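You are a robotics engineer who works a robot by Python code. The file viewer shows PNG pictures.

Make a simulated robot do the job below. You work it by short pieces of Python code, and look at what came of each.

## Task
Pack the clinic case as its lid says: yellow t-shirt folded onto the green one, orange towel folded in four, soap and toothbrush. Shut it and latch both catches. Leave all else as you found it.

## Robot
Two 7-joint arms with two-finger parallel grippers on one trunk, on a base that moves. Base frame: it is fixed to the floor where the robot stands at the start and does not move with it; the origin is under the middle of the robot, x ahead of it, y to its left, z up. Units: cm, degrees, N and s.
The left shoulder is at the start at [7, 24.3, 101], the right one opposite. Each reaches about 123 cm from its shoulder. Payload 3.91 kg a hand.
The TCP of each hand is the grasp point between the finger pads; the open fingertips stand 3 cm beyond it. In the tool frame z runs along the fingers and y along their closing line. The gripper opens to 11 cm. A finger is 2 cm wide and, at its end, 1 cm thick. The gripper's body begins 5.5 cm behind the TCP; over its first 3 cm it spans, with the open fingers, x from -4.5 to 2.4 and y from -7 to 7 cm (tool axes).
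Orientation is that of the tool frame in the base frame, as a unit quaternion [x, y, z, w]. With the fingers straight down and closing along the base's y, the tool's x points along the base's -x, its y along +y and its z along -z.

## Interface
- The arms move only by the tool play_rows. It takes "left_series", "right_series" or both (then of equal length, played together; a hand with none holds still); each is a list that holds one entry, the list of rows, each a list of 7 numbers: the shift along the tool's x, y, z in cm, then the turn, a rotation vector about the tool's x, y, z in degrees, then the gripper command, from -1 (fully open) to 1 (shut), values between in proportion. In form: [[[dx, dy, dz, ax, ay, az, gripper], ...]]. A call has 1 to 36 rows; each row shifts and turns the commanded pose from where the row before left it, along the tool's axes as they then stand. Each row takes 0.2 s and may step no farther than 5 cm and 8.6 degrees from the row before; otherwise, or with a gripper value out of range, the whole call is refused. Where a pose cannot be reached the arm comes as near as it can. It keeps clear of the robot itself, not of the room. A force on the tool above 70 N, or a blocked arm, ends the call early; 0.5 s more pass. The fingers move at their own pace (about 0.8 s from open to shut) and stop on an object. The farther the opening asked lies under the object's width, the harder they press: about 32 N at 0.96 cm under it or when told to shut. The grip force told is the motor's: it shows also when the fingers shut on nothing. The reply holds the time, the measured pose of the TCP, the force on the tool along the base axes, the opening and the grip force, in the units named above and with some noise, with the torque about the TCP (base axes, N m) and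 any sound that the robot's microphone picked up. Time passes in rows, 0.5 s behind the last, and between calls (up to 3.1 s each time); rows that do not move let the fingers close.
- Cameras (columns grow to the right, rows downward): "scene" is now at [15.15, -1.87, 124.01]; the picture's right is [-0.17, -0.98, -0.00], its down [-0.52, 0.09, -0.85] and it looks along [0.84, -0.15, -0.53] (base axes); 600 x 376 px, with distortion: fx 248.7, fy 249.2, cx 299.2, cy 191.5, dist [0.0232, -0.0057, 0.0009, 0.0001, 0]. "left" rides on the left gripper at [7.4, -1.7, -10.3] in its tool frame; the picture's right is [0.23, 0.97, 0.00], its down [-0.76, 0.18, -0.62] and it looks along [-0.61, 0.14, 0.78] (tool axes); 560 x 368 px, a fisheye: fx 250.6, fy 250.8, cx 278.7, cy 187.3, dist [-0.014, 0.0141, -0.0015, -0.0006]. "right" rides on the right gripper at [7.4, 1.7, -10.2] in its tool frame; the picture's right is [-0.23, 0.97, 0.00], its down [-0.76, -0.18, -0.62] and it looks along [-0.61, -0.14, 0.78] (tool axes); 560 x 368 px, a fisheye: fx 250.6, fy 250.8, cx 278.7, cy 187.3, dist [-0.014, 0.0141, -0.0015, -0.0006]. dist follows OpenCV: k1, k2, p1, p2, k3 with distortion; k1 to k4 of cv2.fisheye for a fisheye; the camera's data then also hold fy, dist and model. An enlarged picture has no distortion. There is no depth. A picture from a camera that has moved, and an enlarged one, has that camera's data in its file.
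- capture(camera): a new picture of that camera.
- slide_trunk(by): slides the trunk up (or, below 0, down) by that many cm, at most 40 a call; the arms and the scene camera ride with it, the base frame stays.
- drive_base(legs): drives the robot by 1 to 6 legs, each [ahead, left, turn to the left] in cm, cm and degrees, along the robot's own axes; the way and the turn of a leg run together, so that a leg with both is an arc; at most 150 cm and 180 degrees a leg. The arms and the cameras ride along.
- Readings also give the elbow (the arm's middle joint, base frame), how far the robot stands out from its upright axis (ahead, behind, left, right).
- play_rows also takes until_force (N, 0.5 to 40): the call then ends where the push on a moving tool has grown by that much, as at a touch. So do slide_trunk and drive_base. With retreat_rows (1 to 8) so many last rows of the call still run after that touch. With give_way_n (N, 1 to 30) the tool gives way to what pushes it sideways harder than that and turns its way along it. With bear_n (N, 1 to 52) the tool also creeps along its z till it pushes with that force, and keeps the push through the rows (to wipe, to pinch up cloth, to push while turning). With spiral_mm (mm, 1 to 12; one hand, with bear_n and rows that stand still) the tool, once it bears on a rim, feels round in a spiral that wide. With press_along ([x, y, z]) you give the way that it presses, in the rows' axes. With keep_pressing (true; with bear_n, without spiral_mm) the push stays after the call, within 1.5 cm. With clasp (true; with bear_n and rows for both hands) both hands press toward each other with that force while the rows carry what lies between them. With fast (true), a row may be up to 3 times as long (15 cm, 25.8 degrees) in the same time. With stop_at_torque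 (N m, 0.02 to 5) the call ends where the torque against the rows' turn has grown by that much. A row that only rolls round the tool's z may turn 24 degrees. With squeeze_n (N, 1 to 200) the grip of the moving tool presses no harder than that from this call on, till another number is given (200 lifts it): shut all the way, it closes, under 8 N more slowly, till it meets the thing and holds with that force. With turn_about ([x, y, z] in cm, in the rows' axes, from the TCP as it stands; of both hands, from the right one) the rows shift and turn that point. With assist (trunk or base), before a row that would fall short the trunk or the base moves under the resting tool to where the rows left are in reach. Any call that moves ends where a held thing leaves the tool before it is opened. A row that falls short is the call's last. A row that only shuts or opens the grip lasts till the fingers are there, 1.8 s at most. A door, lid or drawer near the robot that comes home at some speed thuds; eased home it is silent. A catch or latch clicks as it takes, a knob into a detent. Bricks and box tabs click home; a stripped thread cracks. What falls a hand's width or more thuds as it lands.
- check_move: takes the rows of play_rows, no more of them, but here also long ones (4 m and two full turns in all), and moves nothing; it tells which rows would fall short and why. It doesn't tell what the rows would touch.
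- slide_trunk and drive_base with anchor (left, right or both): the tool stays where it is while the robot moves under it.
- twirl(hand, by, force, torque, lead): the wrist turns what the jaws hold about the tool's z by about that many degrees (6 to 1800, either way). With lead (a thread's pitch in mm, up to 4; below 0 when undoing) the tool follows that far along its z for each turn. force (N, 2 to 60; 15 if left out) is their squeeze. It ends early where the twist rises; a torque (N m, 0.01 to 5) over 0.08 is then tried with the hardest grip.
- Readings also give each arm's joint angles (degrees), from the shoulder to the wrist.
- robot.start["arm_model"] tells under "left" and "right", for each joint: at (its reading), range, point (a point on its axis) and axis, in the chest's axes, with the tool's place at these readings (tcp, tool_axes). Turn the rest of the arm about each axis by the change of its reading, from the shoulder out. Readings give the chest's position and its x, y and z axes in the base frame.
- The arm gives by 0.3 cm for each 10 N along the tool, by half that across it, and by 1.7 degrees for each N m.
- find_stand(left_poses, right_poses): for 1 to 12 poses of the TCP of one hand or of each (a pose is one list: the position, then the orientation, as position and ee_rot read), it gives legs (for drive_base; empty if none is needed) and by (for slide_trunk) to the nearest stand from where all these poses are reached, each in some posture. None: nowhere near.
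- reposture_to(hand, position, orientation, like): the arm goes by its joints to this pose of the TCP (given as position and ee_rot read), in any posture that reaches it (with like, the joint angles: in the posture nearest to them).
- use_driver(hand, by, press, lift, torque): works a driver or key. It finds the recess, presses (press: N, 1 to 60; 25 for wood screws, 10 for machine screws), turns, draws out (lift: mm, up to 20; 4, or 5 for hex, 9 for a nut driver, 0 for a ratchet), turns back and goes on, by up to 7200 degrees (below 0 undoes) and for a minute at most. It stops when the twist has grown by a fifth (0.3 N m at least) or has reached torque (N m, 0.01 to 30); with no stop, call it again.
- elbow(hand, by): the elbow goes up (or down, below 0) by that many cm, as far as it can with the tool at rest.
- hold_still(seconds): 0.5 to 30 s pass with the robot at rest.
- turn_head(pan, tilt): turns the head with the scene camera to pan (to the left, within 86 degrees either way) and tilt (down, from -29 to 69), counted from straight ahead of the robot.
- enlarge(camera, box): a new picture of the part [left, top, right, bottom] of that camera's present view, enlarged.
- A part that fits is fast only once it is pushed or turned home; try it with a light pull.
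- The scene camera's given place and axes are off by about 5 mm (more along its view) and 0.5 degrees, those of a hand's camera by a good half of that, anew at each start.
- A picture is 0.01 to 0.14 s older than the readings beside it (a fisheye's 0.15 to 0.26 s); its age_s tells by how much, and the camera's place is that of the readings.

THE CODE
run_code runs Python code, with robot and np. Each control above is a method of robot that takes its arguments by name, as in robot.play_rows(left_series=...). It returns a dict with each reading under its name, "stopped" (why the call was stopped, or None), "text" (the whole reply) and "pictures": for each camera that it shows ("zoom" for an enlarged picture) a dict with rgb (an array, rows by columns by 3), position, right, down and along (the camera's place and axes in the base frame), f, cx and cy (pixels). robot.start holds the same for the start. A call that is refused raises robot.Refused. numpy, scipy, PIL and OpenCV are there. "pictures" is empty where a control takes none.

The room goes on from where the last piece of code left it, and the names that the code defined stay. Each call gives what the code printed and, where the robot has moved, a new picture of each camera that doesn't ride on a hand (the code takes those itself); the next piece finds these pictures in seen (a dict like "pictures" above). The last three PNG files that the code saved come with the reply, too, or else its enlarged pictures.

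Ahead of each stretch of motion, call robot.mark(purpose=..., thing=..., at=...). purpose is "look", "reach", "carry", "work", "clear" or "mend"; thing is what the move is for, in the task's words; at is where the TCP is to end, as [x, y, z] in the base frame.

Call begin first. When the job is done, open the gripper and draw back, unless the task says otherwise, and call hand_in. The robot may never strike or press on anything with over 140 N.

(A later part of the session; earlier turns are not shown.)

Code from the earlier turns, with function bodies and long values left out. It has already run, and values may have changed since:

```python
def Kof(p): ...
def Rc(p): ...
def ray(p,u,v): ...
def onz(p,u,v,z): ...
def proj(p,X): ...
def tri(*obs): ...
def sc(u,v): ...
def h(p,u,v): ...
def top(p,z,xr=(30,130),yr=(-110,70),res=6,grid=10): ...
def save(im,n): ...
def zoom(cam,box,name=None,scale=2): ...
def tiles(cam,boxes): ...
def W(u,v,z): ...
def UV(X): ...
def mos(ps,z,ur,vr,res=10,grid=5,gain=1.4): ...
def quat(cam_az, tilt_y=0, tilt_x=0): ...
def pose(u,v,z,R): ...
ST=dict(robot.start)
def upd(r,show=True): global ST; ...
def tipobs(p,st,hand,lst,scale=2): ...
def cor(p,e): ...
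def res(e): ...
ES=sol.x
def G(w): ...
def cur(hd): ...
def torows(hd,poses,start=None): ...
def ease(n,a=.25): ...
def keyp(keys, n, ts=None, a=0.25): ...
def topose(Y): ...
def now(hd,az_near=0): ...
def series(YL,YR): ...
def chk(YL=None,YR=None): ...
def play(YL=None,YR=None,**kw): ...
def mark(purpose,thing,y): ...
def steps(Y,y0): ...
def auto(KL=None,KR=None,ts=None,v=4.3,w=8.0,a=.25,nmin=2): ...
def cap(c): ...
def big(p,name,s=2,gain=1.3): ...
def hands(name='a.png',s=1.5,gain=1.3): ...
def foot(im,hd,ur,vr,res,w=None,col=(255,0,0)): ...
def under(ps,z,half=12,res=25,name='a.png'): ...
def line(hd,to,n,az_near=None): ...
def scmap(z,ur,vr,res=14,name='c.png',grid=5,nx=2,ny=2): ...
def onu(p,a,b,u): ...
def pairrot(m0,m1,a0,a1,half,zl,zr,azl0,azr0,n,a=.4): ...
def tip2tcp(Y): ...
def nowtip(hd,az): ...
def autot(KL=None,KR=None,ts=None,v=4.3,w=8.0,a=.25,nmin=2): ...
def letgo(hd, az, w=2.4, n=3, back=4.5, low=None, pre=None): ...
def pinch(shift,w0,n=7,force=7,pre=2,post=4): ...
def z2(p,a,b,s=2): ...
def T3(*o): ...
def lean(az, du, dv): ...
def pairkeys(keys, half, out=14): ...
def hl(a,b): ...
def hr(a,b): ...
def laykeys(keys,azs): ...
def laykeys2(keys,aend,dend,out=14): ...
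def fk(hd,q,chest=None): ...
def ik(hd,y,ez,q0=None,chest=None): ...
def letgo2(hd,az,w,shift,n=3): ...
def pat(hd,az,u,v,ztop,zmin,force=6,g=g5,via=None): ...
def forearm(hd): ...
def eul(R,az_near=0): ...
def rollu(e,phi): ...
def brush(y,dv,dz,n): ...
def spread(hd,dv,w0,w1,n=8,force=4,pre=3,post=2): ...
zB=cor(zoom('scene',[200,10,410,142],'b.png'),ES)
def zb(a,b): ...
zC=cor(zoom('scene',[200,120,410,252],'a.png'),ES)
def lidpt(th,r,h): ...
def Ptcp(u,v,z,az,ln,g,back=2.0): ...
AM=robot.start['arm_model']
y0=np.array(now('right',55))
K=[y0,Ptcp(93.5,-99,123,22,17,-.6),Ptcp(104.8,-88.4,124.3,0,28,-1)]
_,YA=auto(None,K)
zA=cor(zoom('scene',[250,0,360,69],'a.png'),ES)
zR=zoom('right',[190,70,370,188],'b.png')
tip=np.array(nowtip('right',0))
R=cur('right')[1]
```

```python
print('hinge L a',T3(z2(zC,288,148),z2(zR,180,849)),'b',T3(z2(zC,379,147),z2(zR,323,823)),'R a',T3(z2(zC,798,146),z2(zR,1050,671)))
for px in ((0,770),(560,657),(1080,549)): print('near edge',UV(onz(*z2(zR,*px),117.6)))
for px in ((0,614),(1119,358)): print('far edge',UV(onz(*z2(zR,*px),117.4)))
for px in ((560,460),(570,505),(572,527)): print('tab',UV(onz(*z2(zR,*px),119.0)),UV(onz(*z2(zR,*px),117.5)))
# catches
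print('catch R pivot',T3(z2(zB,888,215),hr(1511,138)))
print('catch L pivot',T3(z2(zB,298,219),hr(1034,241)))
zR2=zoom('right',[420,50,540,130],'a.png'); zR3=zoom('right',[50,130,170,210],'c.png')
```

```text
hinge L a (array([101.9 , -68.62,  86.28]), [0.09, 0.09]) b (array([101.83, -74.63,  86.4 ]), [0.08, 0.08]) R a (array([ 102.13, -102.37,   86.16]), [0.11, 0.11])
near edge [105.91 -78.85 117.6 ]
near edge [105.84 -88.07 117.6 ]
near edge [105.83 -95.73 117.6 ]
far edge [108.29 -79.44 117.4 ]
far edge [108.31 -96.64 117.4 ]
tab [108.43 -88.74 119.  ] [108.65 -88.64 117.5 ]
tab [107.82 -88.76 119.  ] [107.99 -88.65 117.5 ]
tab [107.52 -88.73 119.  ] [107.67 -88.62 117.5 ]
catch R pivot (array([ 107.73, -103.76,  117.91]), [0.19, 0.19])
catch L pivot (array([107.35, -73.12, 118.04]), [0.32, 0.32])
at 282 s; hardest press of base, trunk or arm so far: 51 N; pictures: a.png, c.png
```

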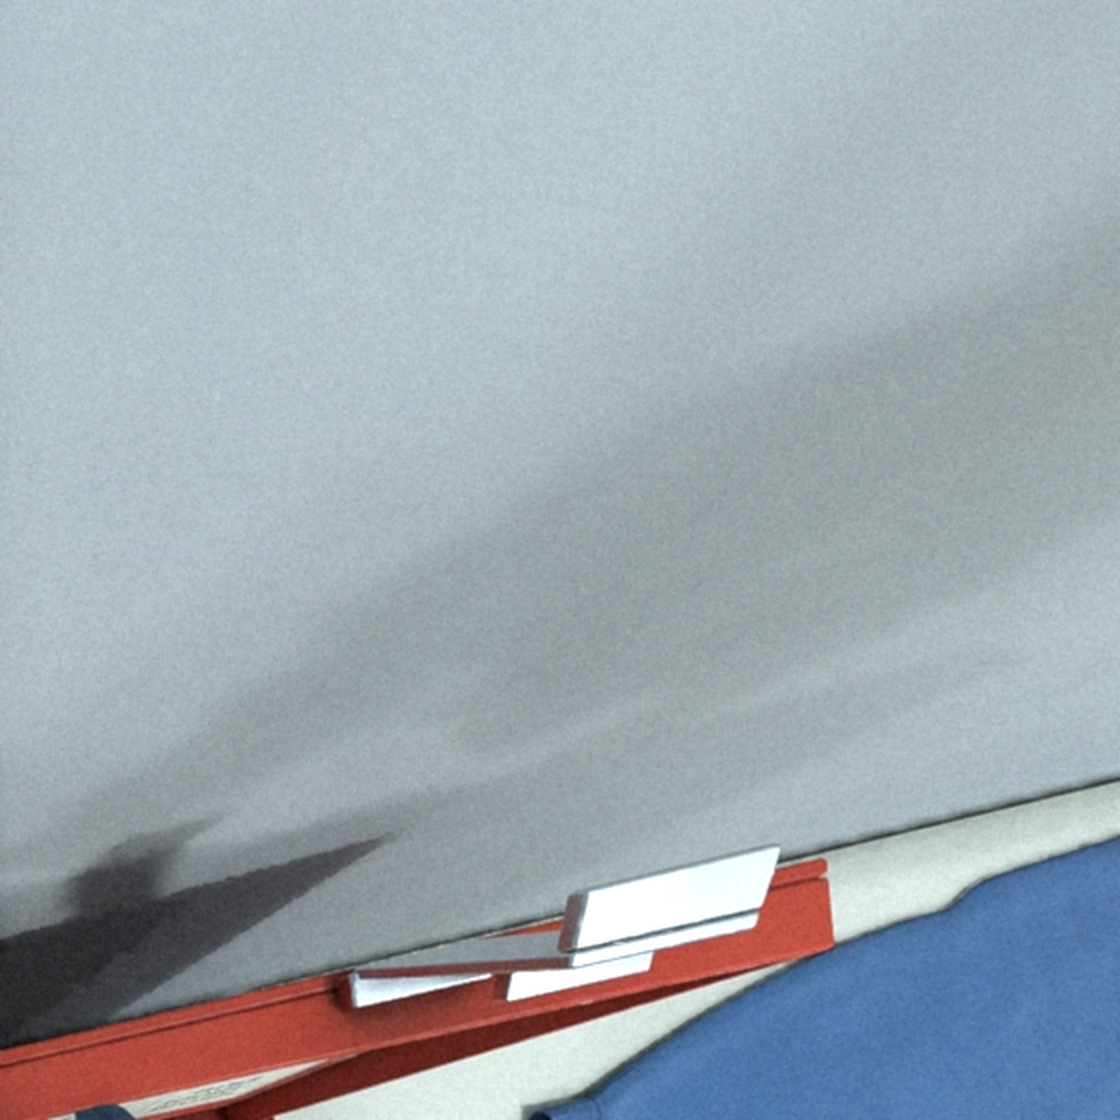

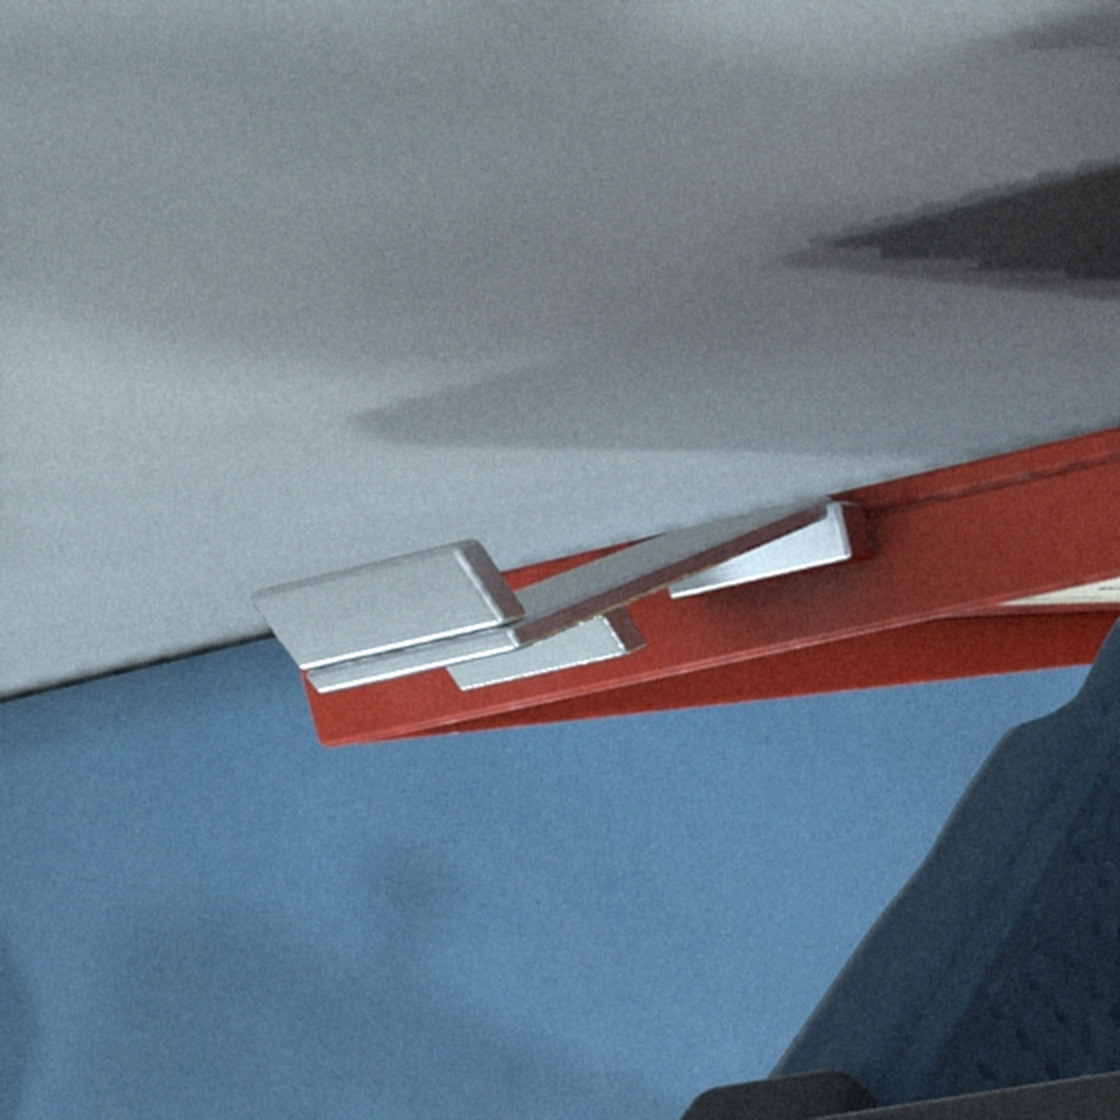

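```python
y0=np.array(now('right',0))
yg=Ptcp(108.05,-88.42,118.75,0,28,-1)
_,Y=auto(None,[y0,yg],v=2.2,a=.4)
e=yg.copy(); e[6]=1
Y=np.vstack([Y,yg,e,e,e])
r=play(None,Y,squeeze_n=25)
HP=hands('h.png')
zA=cor(zoom('scene',[250,0,360,69],'a.png'),ES)
```

```text
right_series 9 max step 1.94 0.09
t 284.6 stopped: None
  left uvz [ 69.93 -44.92 106.94] F [0.16 0.16 0.2 ] w 0.0 gf 25.6 q [78.8, 80.5, -77.4, 129.3, -90.8, 92.3, 18.4] elb [ 33.02 -10.39 124.6 ]
  right uvz [107.07 -88.39 120.58] F [ 0.12 -0.25  2.5 ] w 7.99 gf 25.6 q [109.4, 24.0, -105.2, 87.6, -98.2, 70.7, 66.2] elb [  69.14 -130.34  142.21]
   right joints allow a turn about the tool's z of: [110.0, -230.0] | robot x, y, heading: [41.58, -77.88, 19.7] | hardest press of base, trunk or arm so far: 51 N | stops so far: 1
at 285 s; hardest press of base, trunk or arm so far: 51 N; pictures: scene, h.png, a.png
```

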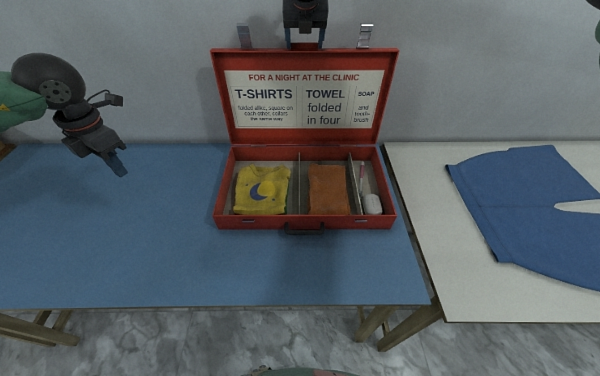

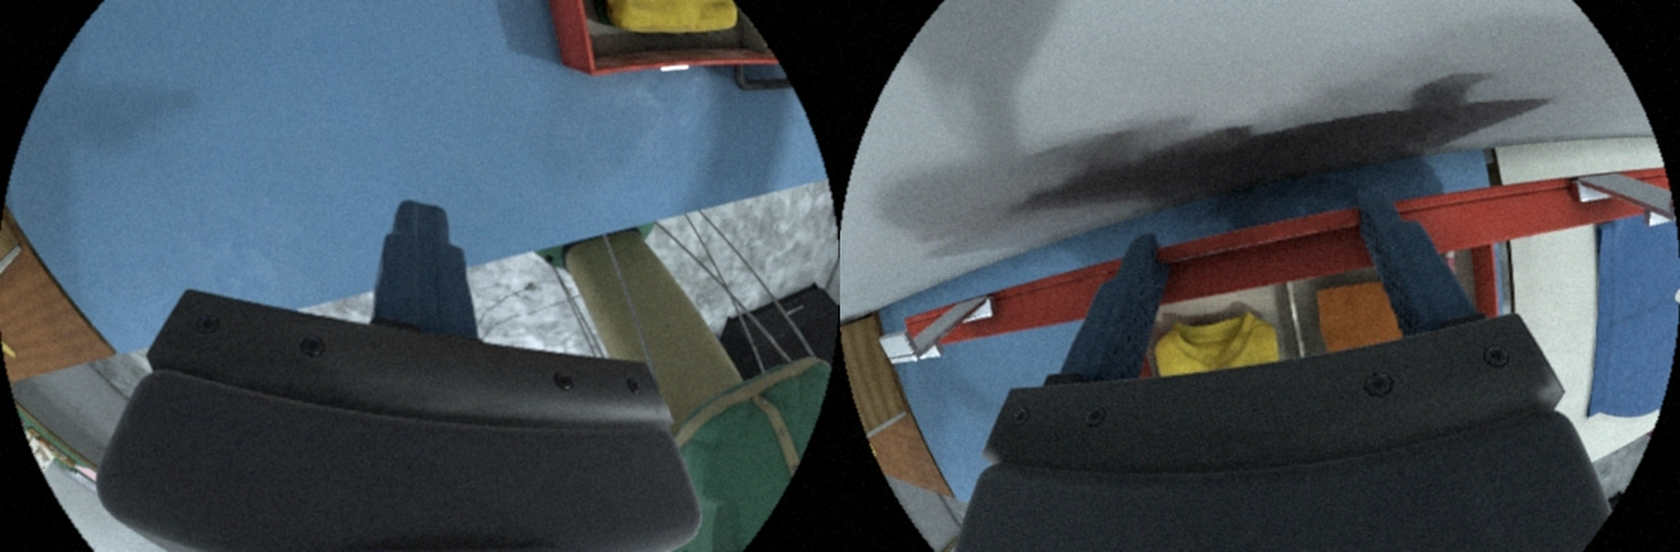

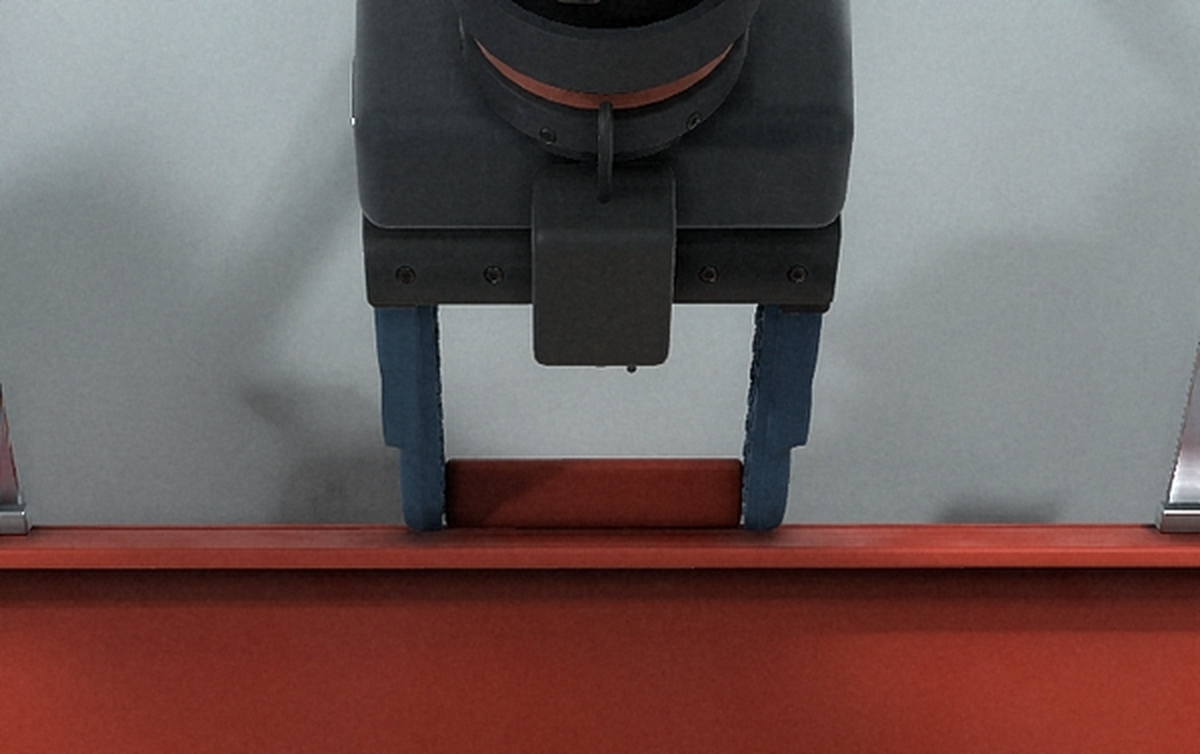

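```python
HG=np.array([102.6,85.75])
y0=np.array(now('right',0)); P0=y0[:3]+UV(cur('right')[1].apply([0,0,2])); print(P0)
R0=np.hypot(P0[0]-HG[0],P0[2]-HG[1]); ph0=np.degrees(np.arctan2(P0[2]-HG[1],HG[0]-P0[0])); print(R0,ph0)
def arcP(ph):
    ln=28+(ph0-ph)/(ph0-3.3)*7; t=np.radians(ph)
    return Ptcp(HG[0]-R0*np.cos(t),-88.42,HG[1]+R0*np.sin(t),0,ln,1)
Y=np.array([arcP(ph0+(14-ph0)*s) for s in ease(22,.3)])
chk(None,Y)
mark('work','lid of the clinic case (shut it)',arcP(3.3))
r=play(None,Y)
HP=hands('h.png')
zA=cor(zoom('scene',[200,140,410,272],'a.png'),ES)
```

```text
[108.01 -88.39 118.82]
33.50753359148965 99.29922027218879
right_series 22 max step 3.05 0.38
every row is in reach
right_series 22 max step 3.05 0.38
t 289.4 stopped: None
  left uvz [ 69.93 -44.91 106.94] F [ 0.07  0.19 -0.2 ] w 0.0 gf 24.6 q [78.6, 80.4, -77.5, 129.2, -91.0, 92.1, 18.4] elb [ 33.21 -10.45 124.7 ]
  right uvz [ 68.88 -88.47  95.44] F [-2.1   1.26 -1.5 ] w 7.99 gf 25.6 q [98.7, 26.2, -119.8, 136.6, -136.6, 82.1, 120.5] elb [  70.6  -132.54  132.1 ]
   right joints allow a turn about the tool's z of: [100.0, -320.0] | robot x, y, heading: [41.59, -77.87, 19.7] | hardest press of base, trunk or arm so far: 51 N | stops so far: 1
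at 289 s; hardest press of base, trunk or arm so far: 51 N; pictures: scene, h.png, a.png
```

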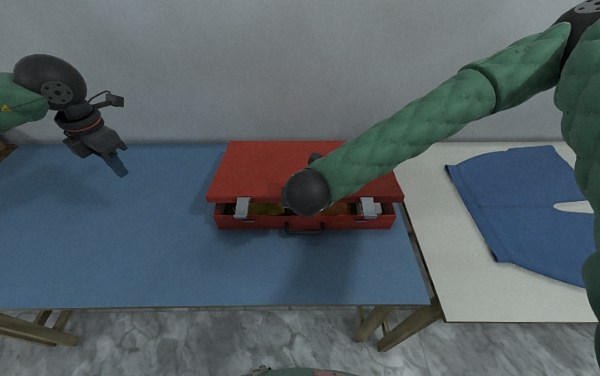

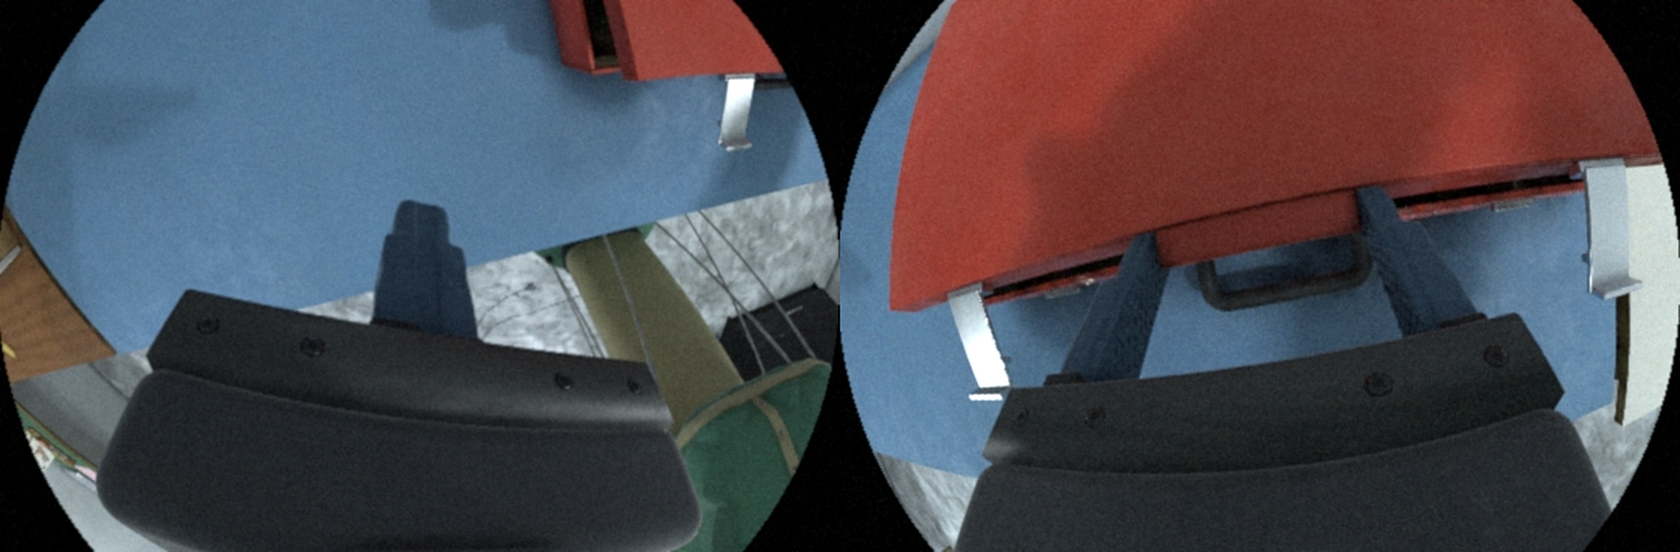

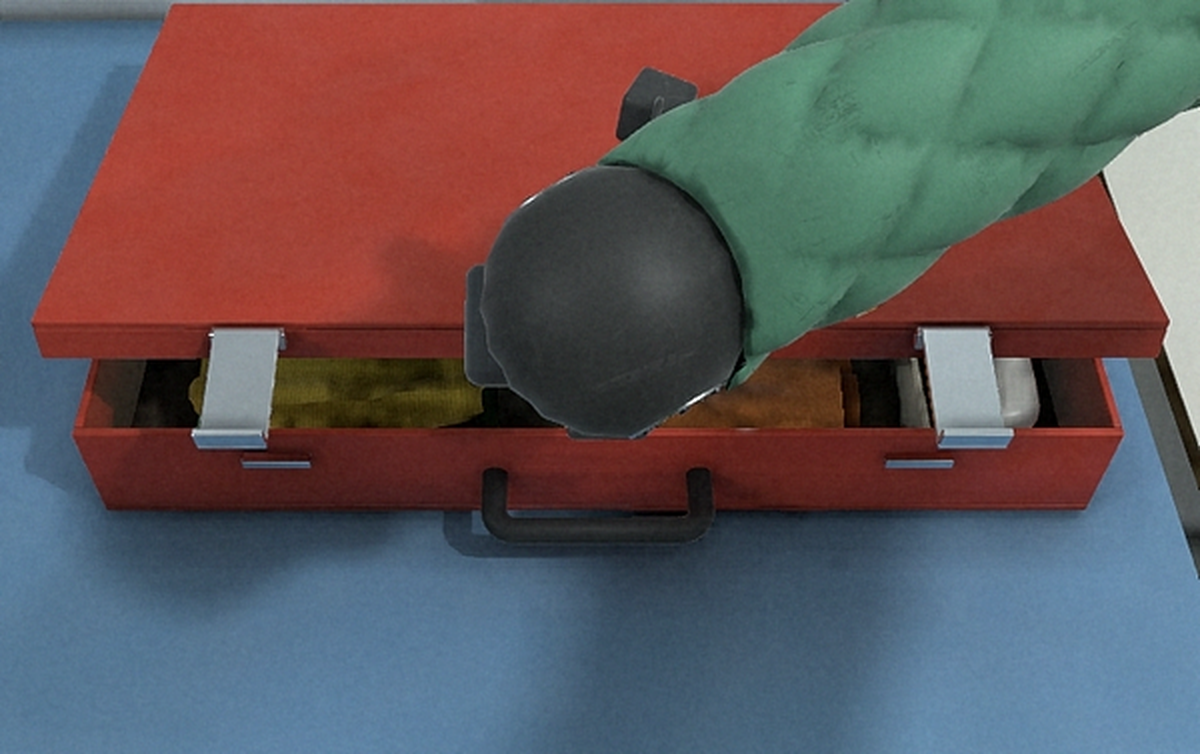

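```python
Y=np.array([arcP(p) for p in (12.5,10.5,8.5,6.8,5.6,4.8,4.3,3.9,3.5,3.1,2.7,2.3,1.9,1.5)])
r=play(None,Y,until_force=7)
HP=hands('h.png')
zA=cor(zoom('scene',[200,140,410,272],'a.png'),ES)
print(np.array(now('right',0))[:3]+UV(cur('right')[1].apply([0,0,2])))
```

```text
right_series 14 max step 1.17 0.15
t 293.0 stopped: stopped in row 11 (right hand): the force on the tool changed by as much as was asked; the commanded pose now lies on the row's line, as far along as the tool got
  left uvz [ 69.94 -44.91 106.93] F [-0.03  0.22 -0.2 ] w 0.0 gf 24.9 q [80.5, 80.4, -79.2, 129.2, -90.7, 92.0, 18.4] elb [ 33.21 -10.45 124.8 ]
  right uvz [ 67.99 -88.48  89.61] F [0.29 0.22 0.5 ] w 7.99 gf 25.0 q [94.0, 24.5, -123.5, 134.9, -143.4, 82.5, 123.3] elb [  71.41 -131.13  127.6 ]
   right joints allow a turn about the tool's z of: [90.0, -320.0] | robot x, y, heading: [41.59, -77.87, 19.7] | hardest press of base, trunk or arm so far: 51 N | stops so far: 1 | stopped in row 11 (right hand): the force on the tool changed by as much as was asked; the commanded pose now lies on the row's line, as far along as the tool got
[ 69.13 -88.48  87.97]
at 293 s; hardest press of base, trunk or arm so far: 51 N; pictures: scene, h.png, a.png
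```

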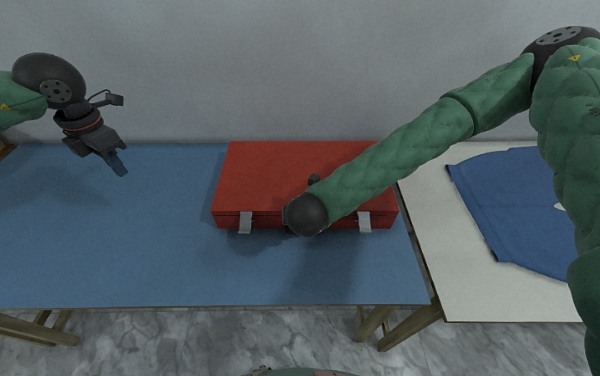

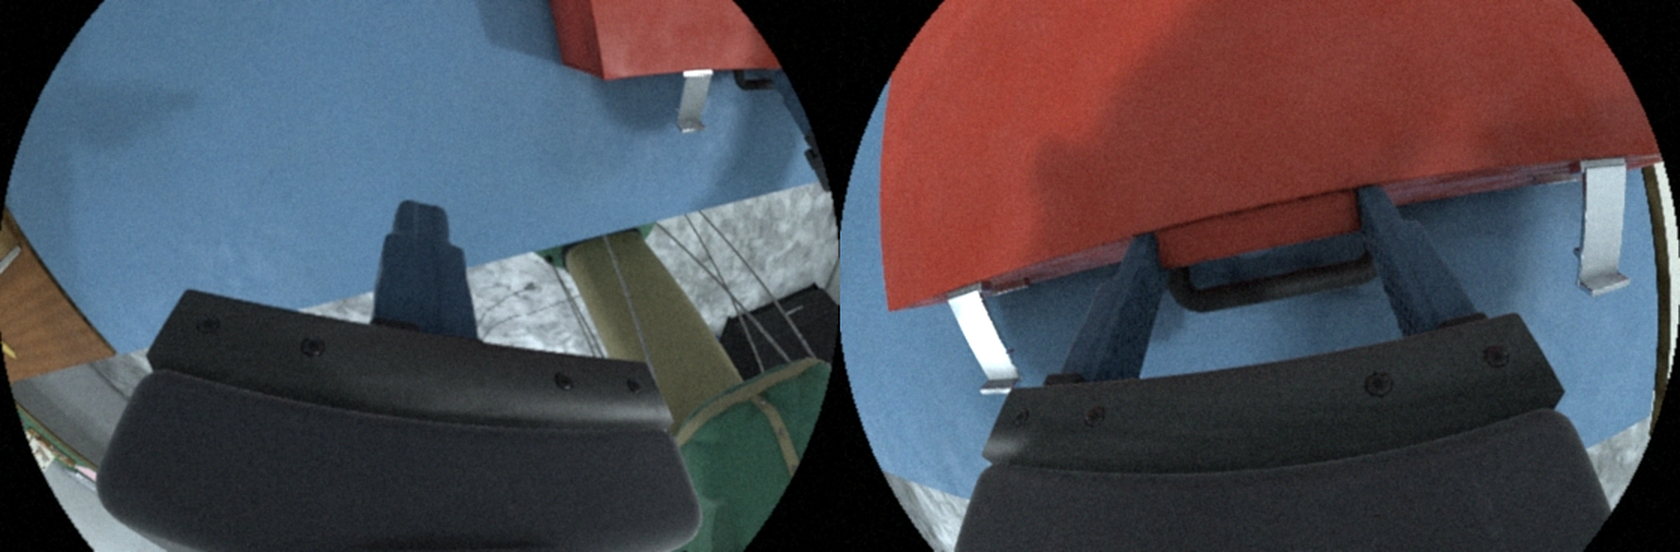

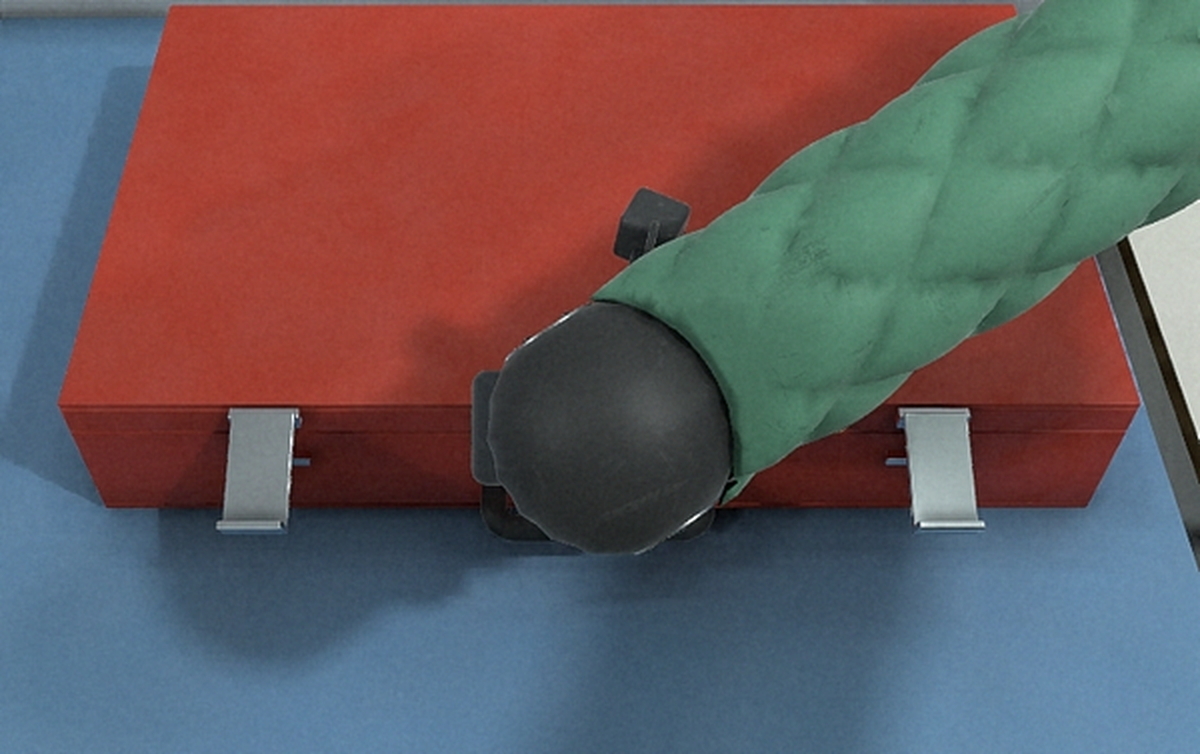

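```python
zS=cor(zoom('scene',[222,198,282,238],'a.png'),ES)
zL=zoom('left',[420,25,510,105],'b.png')
zR=zoom('right',[50,175,150,275],'c.png')
print(UV(zL['position']),UV(zR['position']))
```

```text
[ 77.24 -47.11 117.16] [ 68.15 -90.24 102.27]
at 293 s; hardest press of base, trunk or arm so far: 51 N; pictures: a.png, b.png, c.png
```

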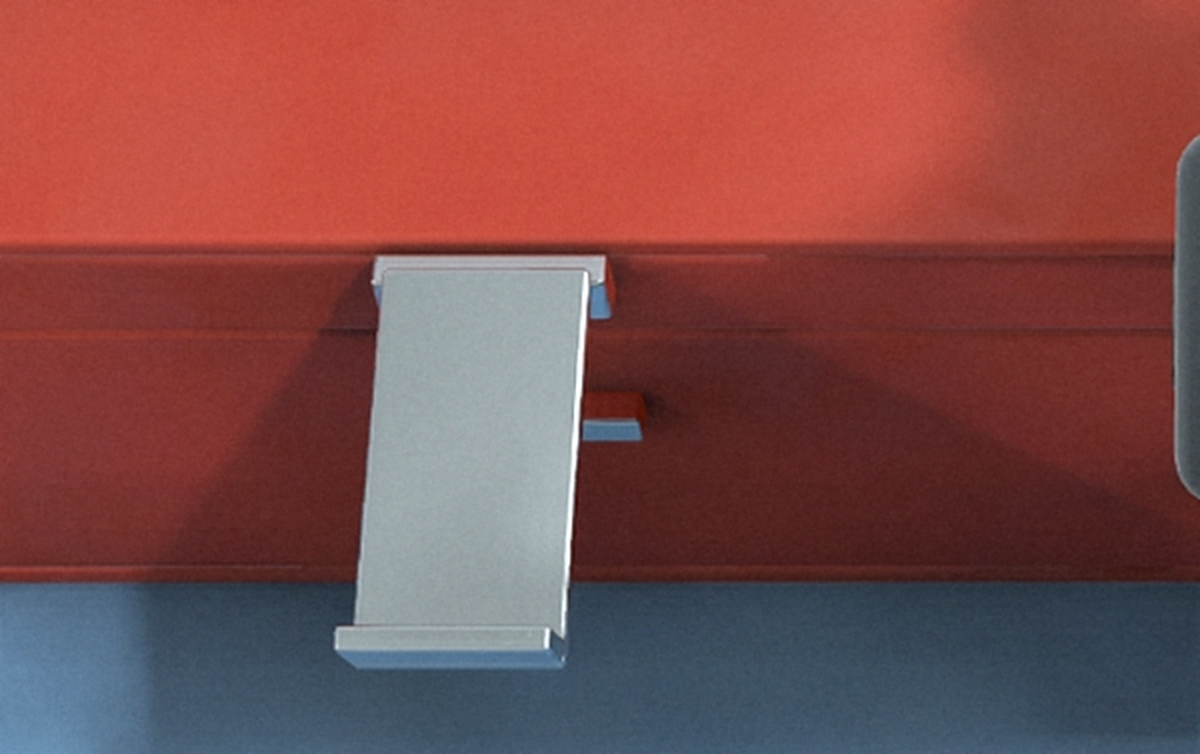

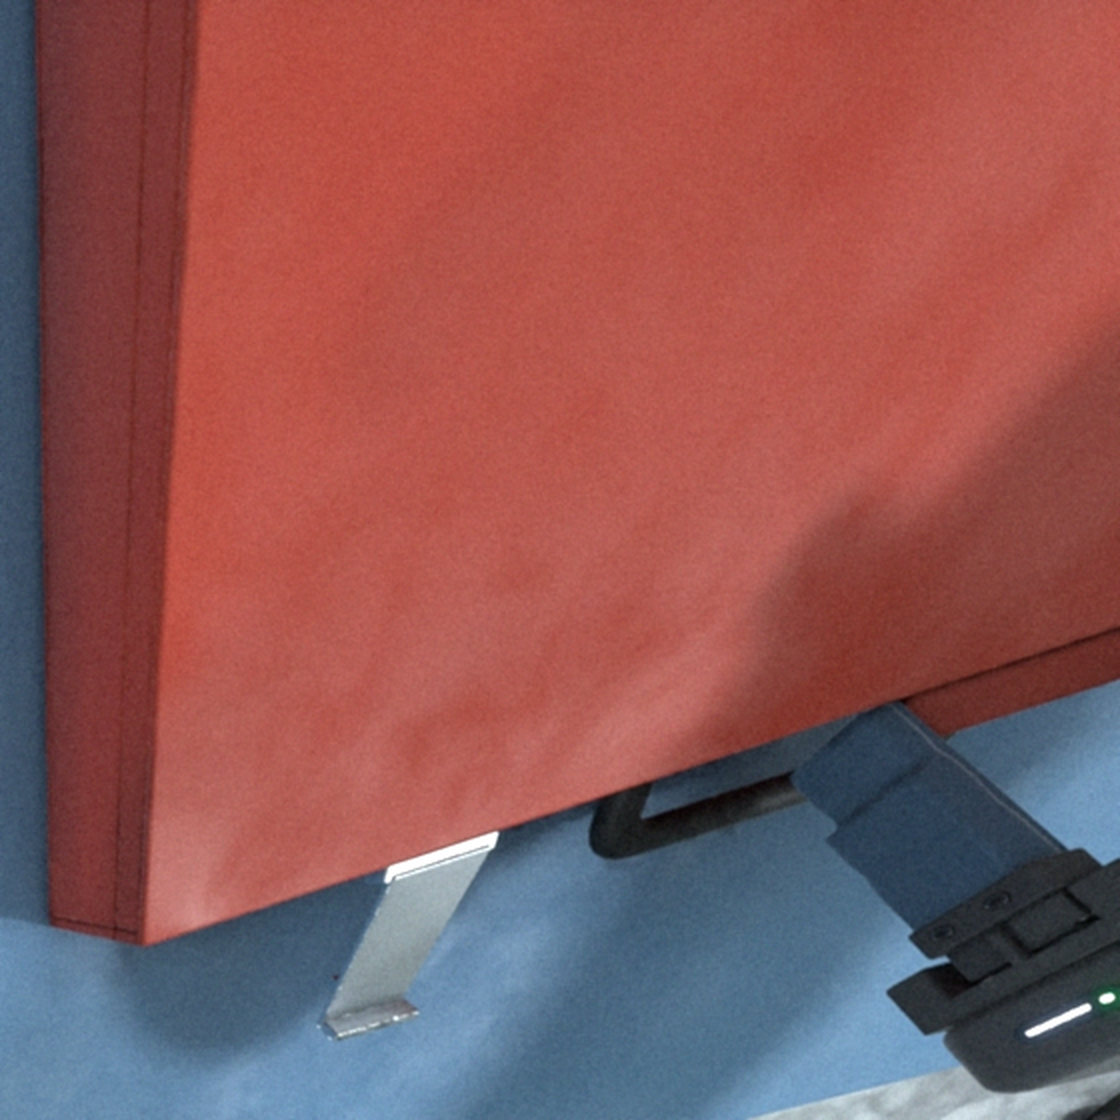

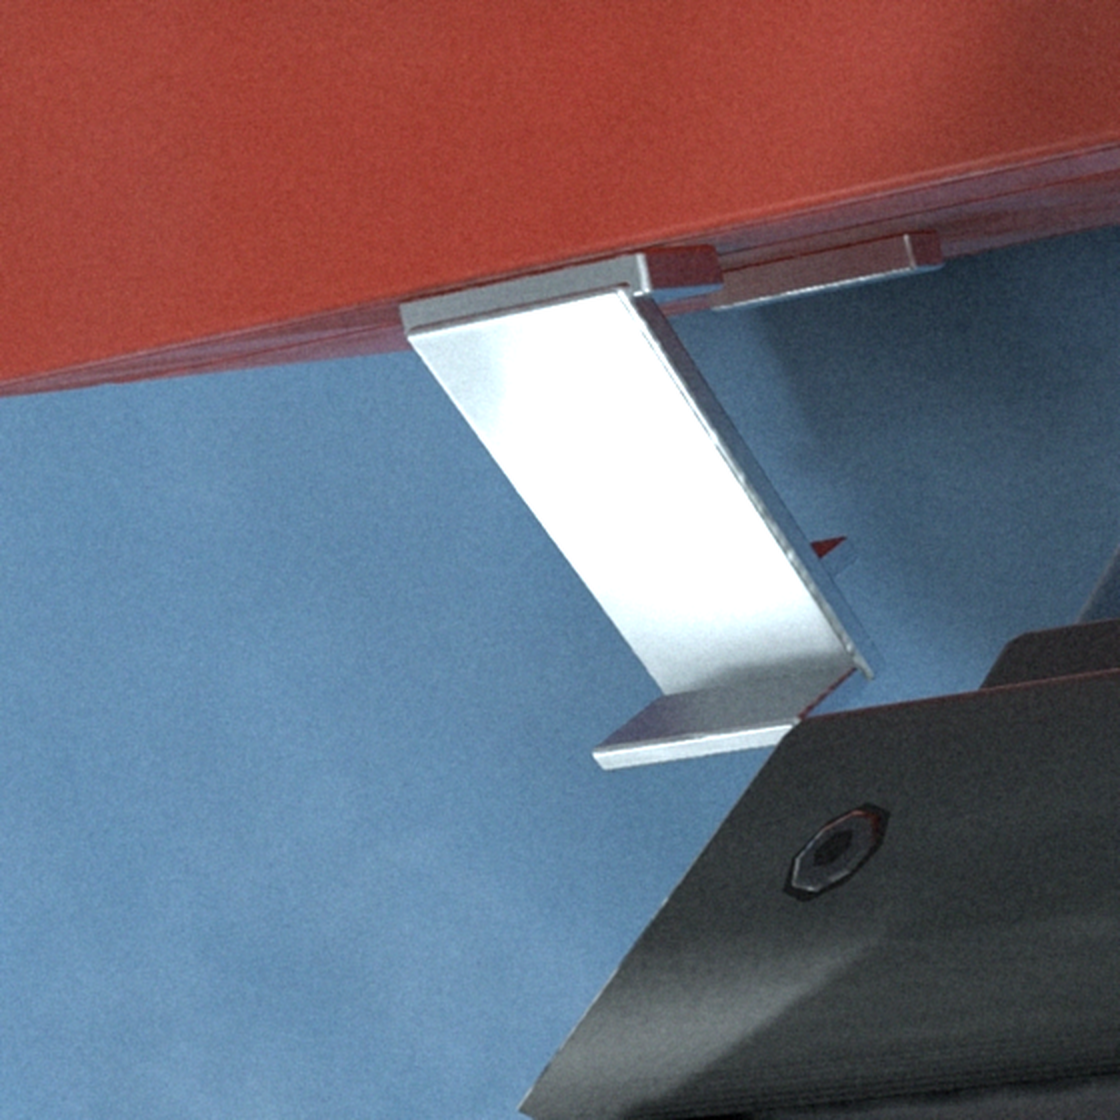

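```python
S=lambda a,b:z2(zS,a,b); Rr=lambda a,b:z2(zR,a,b); L=lambda a,b:z2(zL,a,b)
print('block top inner L',T3(S(376,257),Rr(401,306),L(386,870)))
print('block top inner R',T3(S(606,256),Rr(642,254),L(497,831)))
print('plate root L',T3(S(385,270),Rr(410,337)))
print('plate root R',T3(S(587,270),Rr(622,290)))
print('block bottom outer R',T3(S(611,318),Rr(722,287)))
print('lip root L',T3(S(356,640),Rr(667,694)))
print('lip top inner L',T3(S(336,627),Rr(593,752)))
print('lip top outer L',T3(S(335,648),Rr(603,770)))
print('plate end R',T3(S(566,660),Rr(870,676)))
print('keeper top outer R',T3(S(640,421),Rr(916,268)),'bottom',T3(S(642,440),Rr(942,264)), 'inner',T3(S(645,394),Rr(908,236)))
print('lid corner',T3(z2(zA,60,405),L(146,946)))
zS2=cor(zoom('scene',[335,198,395,238],'a.png'),ES)
zR2=zoom('right',[460,95,560,205],'c.png')
```

```text
block top inner L (array([ 70.16, -69.48,  87.76]), [0.41, 0.22, 0.3])
block top inner R (array([ 70.22, -73.  ,  87.68]), [0.41, 0.23, 0.29])
plate root L (array([ 69.59, -70.21,  88.48]), [0.1, 0.1])
plate root R (array([ 69.63, -73.25,  88.45]), [0.08, 0.08])
block bottom outer R (array([ 69.5 , -73.47,  87.43]), [0.05, 0.05])
lip root L (array([ 64.31, -70.25,  86.61]), [0.07, 0.07])
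lip top inner L (array([ 63.95, -70.2 ,  87.59]), [0.06, 0.06])
lip top outer L (array([ 63.66, -70.2 ,  87.51]), [0.04, 0.04])
plate end R (array([ 64.09, -73.32,  86.49]), [0.02, 0.02])
keeper top outer R (array([ 69.47, -73.54,  84.63]), [0.06, 0.06]) bottom (array([ 69.49, -73.49,  84.09]), [0.05, 0.05]) inner (array([ 69.95, -73.57,  84.68]), [0.06, 0.06])
lid corner (array([ 70.41, -61.04,  87.91]), [0.26, 0.26])
at 293 s; hardest press of base, trunk or arm so far: 51 N; pictures: a.png, c.png
```

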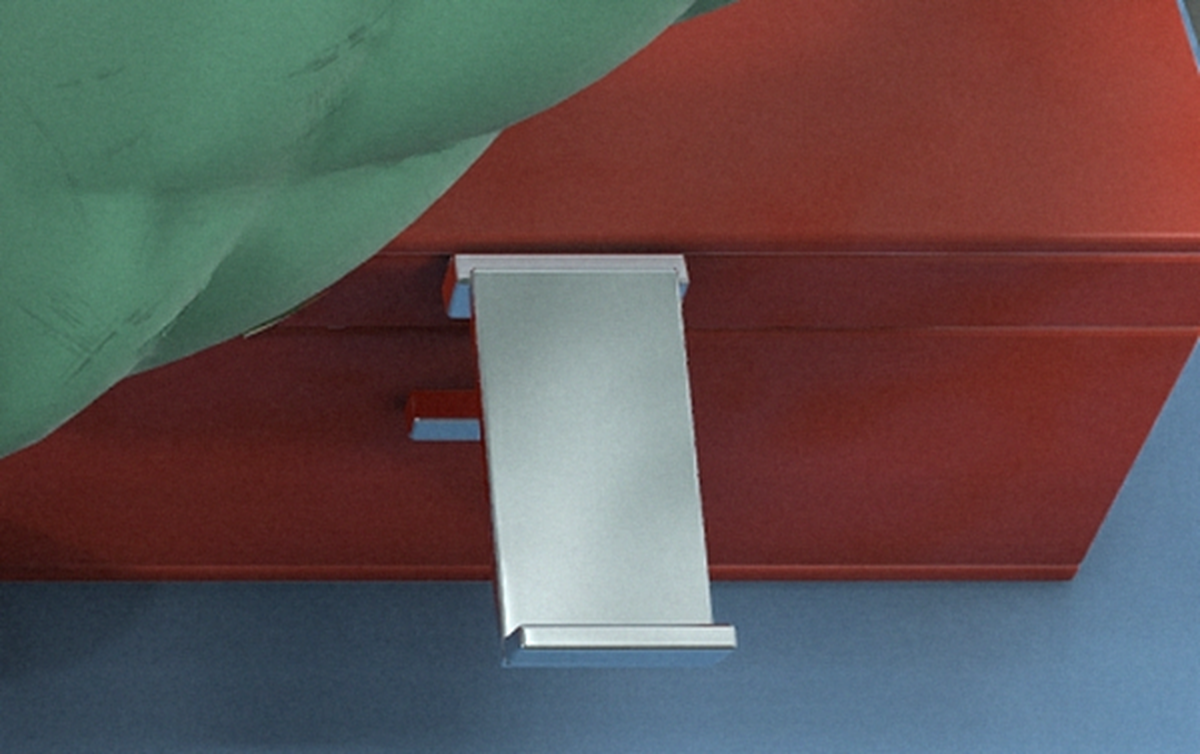

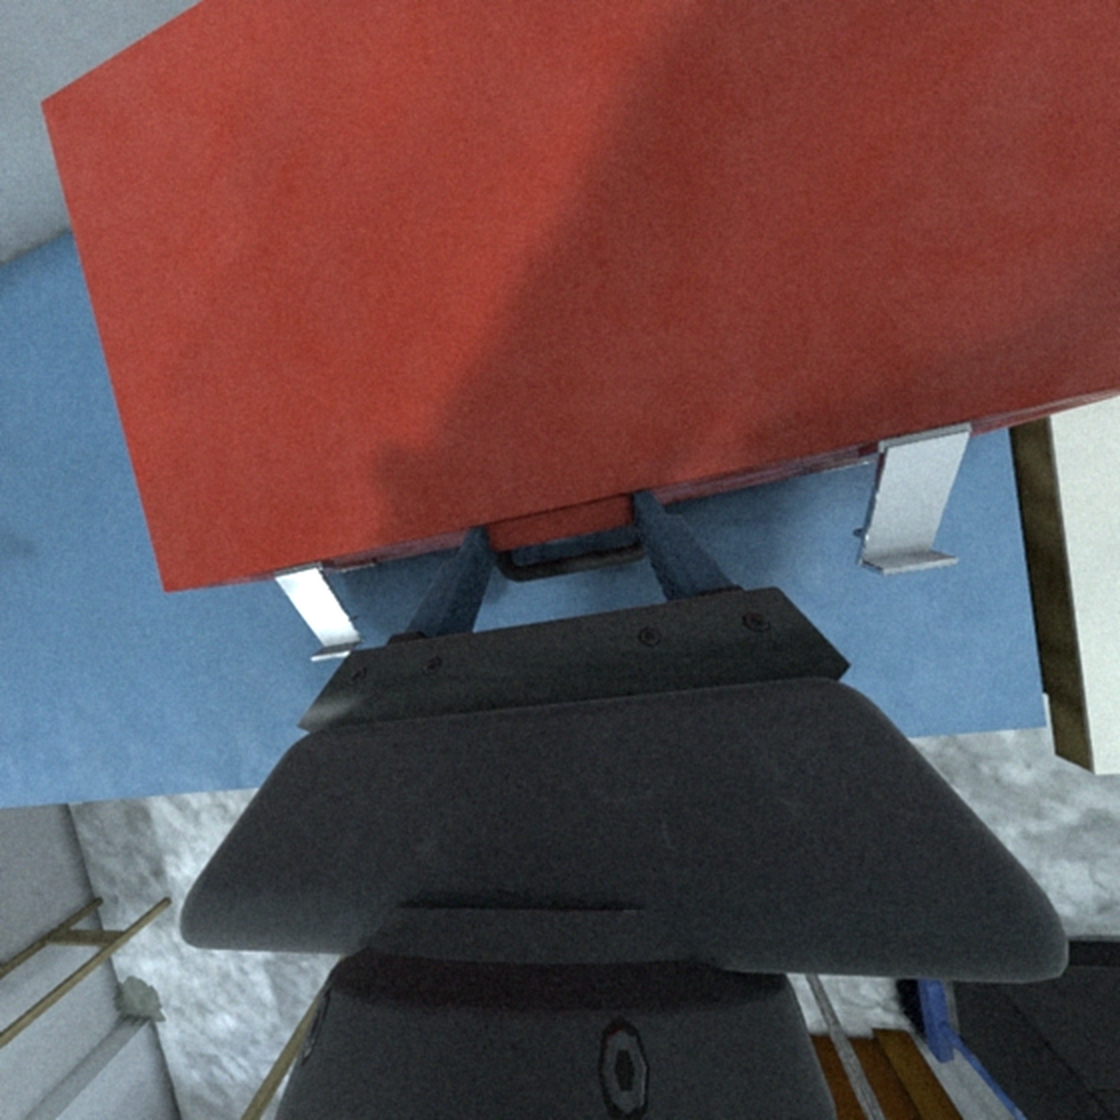

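```python
for nm,px in dict(blockin=(490,256),root=(486,270),blockbot=(611,318),keep=(640,421),keepb=(642,440),lidtop=(800,246),seam=(800,331)).items():
    print(nm,[np.round(onu(*S(*px),u),2) for u in ((70.5,) if nm in('blockin','lidtop','seam') else (69.9,))])
print('R catch',onu(*z2(zS2,575,270),69.9),'L catch',onu(*S(486,270),69.9))
PV=np.array([69.95,87.55])
def catchT(al,vv,ln=45,dv=0,s=None,off=0,g=1):
    a=np.radians(al); d=np.array([-np.sin(a),-np.cos(a)]); n=np.array([-np.cos(a),np.sin(a)])
    if s is None: s=4.0-0.8*np.clip(al/71,0,1)
    T=PV+s*d+(0.25+abs(np.sin(np.radians(al-(90-ln))))+off)*n
    return np.array([T[0],vv,T[1]]+lean(0,-ln,dv)+[g])
for ln,dv in ((45,12),(40,15),(45,20)):
    q=None
    for al,ez in ((71,122),(0,119)):
        y=tip2tcp([catchT(al,-71.75,ln,dv)])[0]; q,e,err=ik('left',y,ez,q); print(ln,dv,np.round(y,1),np.round(q),e,round(err,2))
```

```text
blockin [array([ 70.5 , -71.52,  87.72])]
root [array([ 69.9 , -71.61,  88.2 ])]
blockbot [array([ 69.9 , -73.33,  86.92])]
keep [array([ 69.9 , -73.39,  84.08])]
keepb [array([ 69.9 , -73.34,  83.54])]
lidtop [array([ 70.5 , -76.3 ,  87.98])]
seam [array([ 70.5 , -76.05,  85.71])]
R catch [  69.9  -105.33   88.17] L catch [ 69.9  -71.61  88.2 ]
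45 12 [ 64.6 -71.3  89.3   0.   45.   -8.5   1. ] [  88.   50. -129.  145. -173.   75.  113.] [ 57.53 -22.78 122.  ] 0.0
45 12 [ 66.9 -71.3  85.6   0.   45.   -8.5   1. ] [  83.   50. -126.  140. -175.   73.  111.] [ 57.04 -22.75 119.  ] 0.0
40 15 [ 64.8 -71.1  89.3   0.   40.  -11.6   1. ] [  87.   53. -125.  144. -167.   69.  109.] [ 55.3  -20.84 122.  ] 0.0
40 15 [ 67.  -71.1  85.8   0.   40.  -11.6   1. ] [  82.   53. -123.  139. -169.   66.  107.] [ 55.   -20.99 119.  ] 0.0
45 20 [ 64.6 -71.   89.2   0.   45.  -14.4   1. ] [  87.   54. -129.  144. -177.   67.  112.] [ 54.75 -20.39 122.  ] 0.0
45 20 [ 66.9 -71.   85.6   0.   45.  -14.4   1. ] [  82.   54. -126.  140. -178.   64.  110.] [ 54.46 -20.55 119.  ] 0.0
at 293 s; hardest press of base, trunk or arm so far: 51 N; pictures: none, as the robot has not moved
```

```python
PV=np.array([69.95,87.7])
print(AM['left']['range'])
for ln,dv in ((30,10),(25,10),(25,5),(20,8)):
  for ezs in ((124,122),(116,114)):
    q=None
    for al,ez in zip((71,0),ezs):
        y=tip2tcp([catchT(al,-71.7,ln,dv)])[0]; q,e,err=ik('left',y,ez,q); print(ln,dv,np.round(y,1),np.round(q),e,round(err,2))
```

```text
[[-66.0, 170.0], [-23.0, 147.0], [-147.0, 147.0], [2.0, 144.0], [-164.0, 164.0], [-115.0, 115.0], [-172.0, 172.0]]
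30 10 [ 65.3 -71.2  89.6   0.   30.   -8.7   1. ] [  90.   52. -123.  142. -150.   67.  105.] [ 56.5  -21.71 124.  ] 0.0
30 10 [ 67.4 -71.2  86.3   0.   30.   -8.7   1. ] [  87.   51. -123.  138. -152.   65.  104.] [ 56.97 -22.27 122.  ] 0.0
30 10 [ 65.3 -71.2  89.6   0.   30.   -8.7   1. ] [  74.   56. -106.  142. -149.   73.   95.] [ 52.27 -19.48 116.  ] 0.0
30 10 [ 67.4 -71.2  86.3   0.   30.   -8.7   1. ] [  71.   56. -105.  138. -152.   70.   93.] [ 52.25 -19.99 114.  ] 0.0
25 10 [ 65.6 -71.2  89.7   0.   25.   -9.1   1. ] [  90.   53. -121.  141. -142.   65.  101.] [ 56.01 -21.29 124.  ] 0.0
25 10 [ 67.5 -71.2  86.4   0.   25.   -9.1   1. ] [  87.   52. -121.  137. -145.   63.  100.] [ 56.51 -21.86 122.  ] 0.0
25 10 [ 65.6 -71.2  89.7   0.   25.   -9.1   1. ] [  74.   57. -103.  141. -142.   72.   91.] [ 52.09 -19.36 116.  ] 0.0
25 10 [ 67.5 -71.2  86.4   0.   25.   -9.1   1. ] [  71.   56. -102.  137. -144.   70.   90.] [ 52.11 -19.89 114.  ] 0.0
25 5 [ 65.5 -71.5  89.7   0.   25.   -4.5   1. ] [  90.   50. -120.  141. -141.   71.  102.] [ 57.85 -22.93 124.  ] 0.0
25 5 [ 67.5 -71.5  86.4   0.   25.   -4.5   1. ] [  87.   50. -120.  137. -143.   69.  101.] [ 58.23 -23.43 122.  ] 0.0
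25 5 [ 65.5 -71.5  89.7   0.   25.   -4.5   1. ] [  75.   54. -104.  141. -142.   78.   94.] [ 54.08 -20.86 116.  ] 0.0
25 5 [ 67.5 -71.5  86.4   0.   25.   -4.5   1. ] [  72.   53. -103.  137. -144.   75.   92.] [ 53.98 -21.31 114.  ] 0.0
20 8 [ 65.8 -71.3  89.7   0.   20.   -7.5   1. ] [  90.   52. -119.  139. -134.   66.   97.] [ 56.47 -21.68 124.  ] 0.0
20 8 [ 67.7 -71.3  86.5   0.   20.   -7.5   1. ] [  87.   51. -118.  136. -136.   64.   96.] [ 56.93 -22.24 122.  ] 0.0
20 8 [ 65.8 -71.3  89.7   0.   20.   -7.5   1. ] [  74.   56. -101.  139. -135.   74.   89.] [ 52.88 -19.93 116.  ] 0.0
20 8 [ 67.7 -71.3  86.5   0.   20.   -7.5   1. ] [  71.   55. -100.  136. -137.   72.   88.] [ 52.88 -20.46 114.  ] 0.0
at 293 s; hardest press of base, trunk or arm so far: 51 N; pictures: none, as the robot has not moved
```

```python
def cT(al,vv=-71.7,dv=8,off=0,g=1): return catchT(al,vv,25,dv,s=4.4-0.9*np.clip(al/71,0,1),off=off,g=g)
t0=np.array(nowtip('left',-30))
mid=np.array([67.5,-66,96.5]+lean(-8,-17,6)+[1])
pre=cT(71,off=1.6)
K=[t0,mid,pre,cT(68),cT(52),cT(38),cT(26)]
ts=[0,.36,.6,.69,.8,.9,1]
YL,_=autot(K,None,ts=ts,v=3.9,a=.2)
print(np.round(YL,1))
yr=np.array(now('right',0)); YR=np.array([yr-[0,0,.4*min(1,(k+1)/8),0,0,0,0] for k in range(len(YL))])
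chk(YL,YR)
```

```text
[[ 69.8 -45.8 106.8 -29.2   0.5  -0.2   1. ]
 [ 69.6 -47.7 106.4 -27.3   2.   -0.3   1. ]
 [ 69.2 -50.5 105.8 -24.4   4.2  -0.6   1. ]
 [ 68.7 -54.1 104.8 -20.8   7.1  -1.    1. ]
 [ 68.2 -57.6 103.7 -17.1  10.   -1.5   1. ]
 [ 67.7 -60.8 102.3 -13.8  12.7  -2.    1. ]
 [ 67.1 -63.4 100.9 -10.8  15.2  -2.7   1. ]
 [ 66.7 -65.6  99.4  -8.1  17.5  -3.3   1. ]
 [ 66.1 -67.5  97.6  -5.6  19.8  -4.2   1. ]
 [ 65.5 -69.3  95.5  -3.1  22.1  -5.5   1. ]
 [ 65.  -70.6  93.3  -1.1  24.   -6.6   1. ]
 [ 64.8 -71.3  91.5  -0.   25.   -7.2   1. ]
 [ 65.  -71.3  90.1   0.   25.   -7.3   1. ]
 [ 65.3 -71.3  89.2   0.   25.   -7.3   1. ]
 [ 65.4 -71.3  88.8   0.   25.   -7.3   1. ]
 [ 65.5 -71.3  88.4   0.   25.   -7.3   1. ]
 [ 65.6 -71.3  87.9   0.   25.   -7.3   1. ]
 [ 65.8 -71.3  87.6   0.   25.   -7.3   1. ]
 [ 66.  -71.3  87.3   0.   25.   -7.3   1. ]
 [ 66.1 -71.3  87.2   0.   25.   -7.3   1. ]
 [ 66.1 -71.3  87.1   0.   25.   -7.3   1. ]]
left_series 21 max step 3.78 4.67
right_series 21 max step 0.05 0.0
every row is in reach
at 293 s; hardest press of base, trunk or arm so far: 51 N; pictures: scene
```

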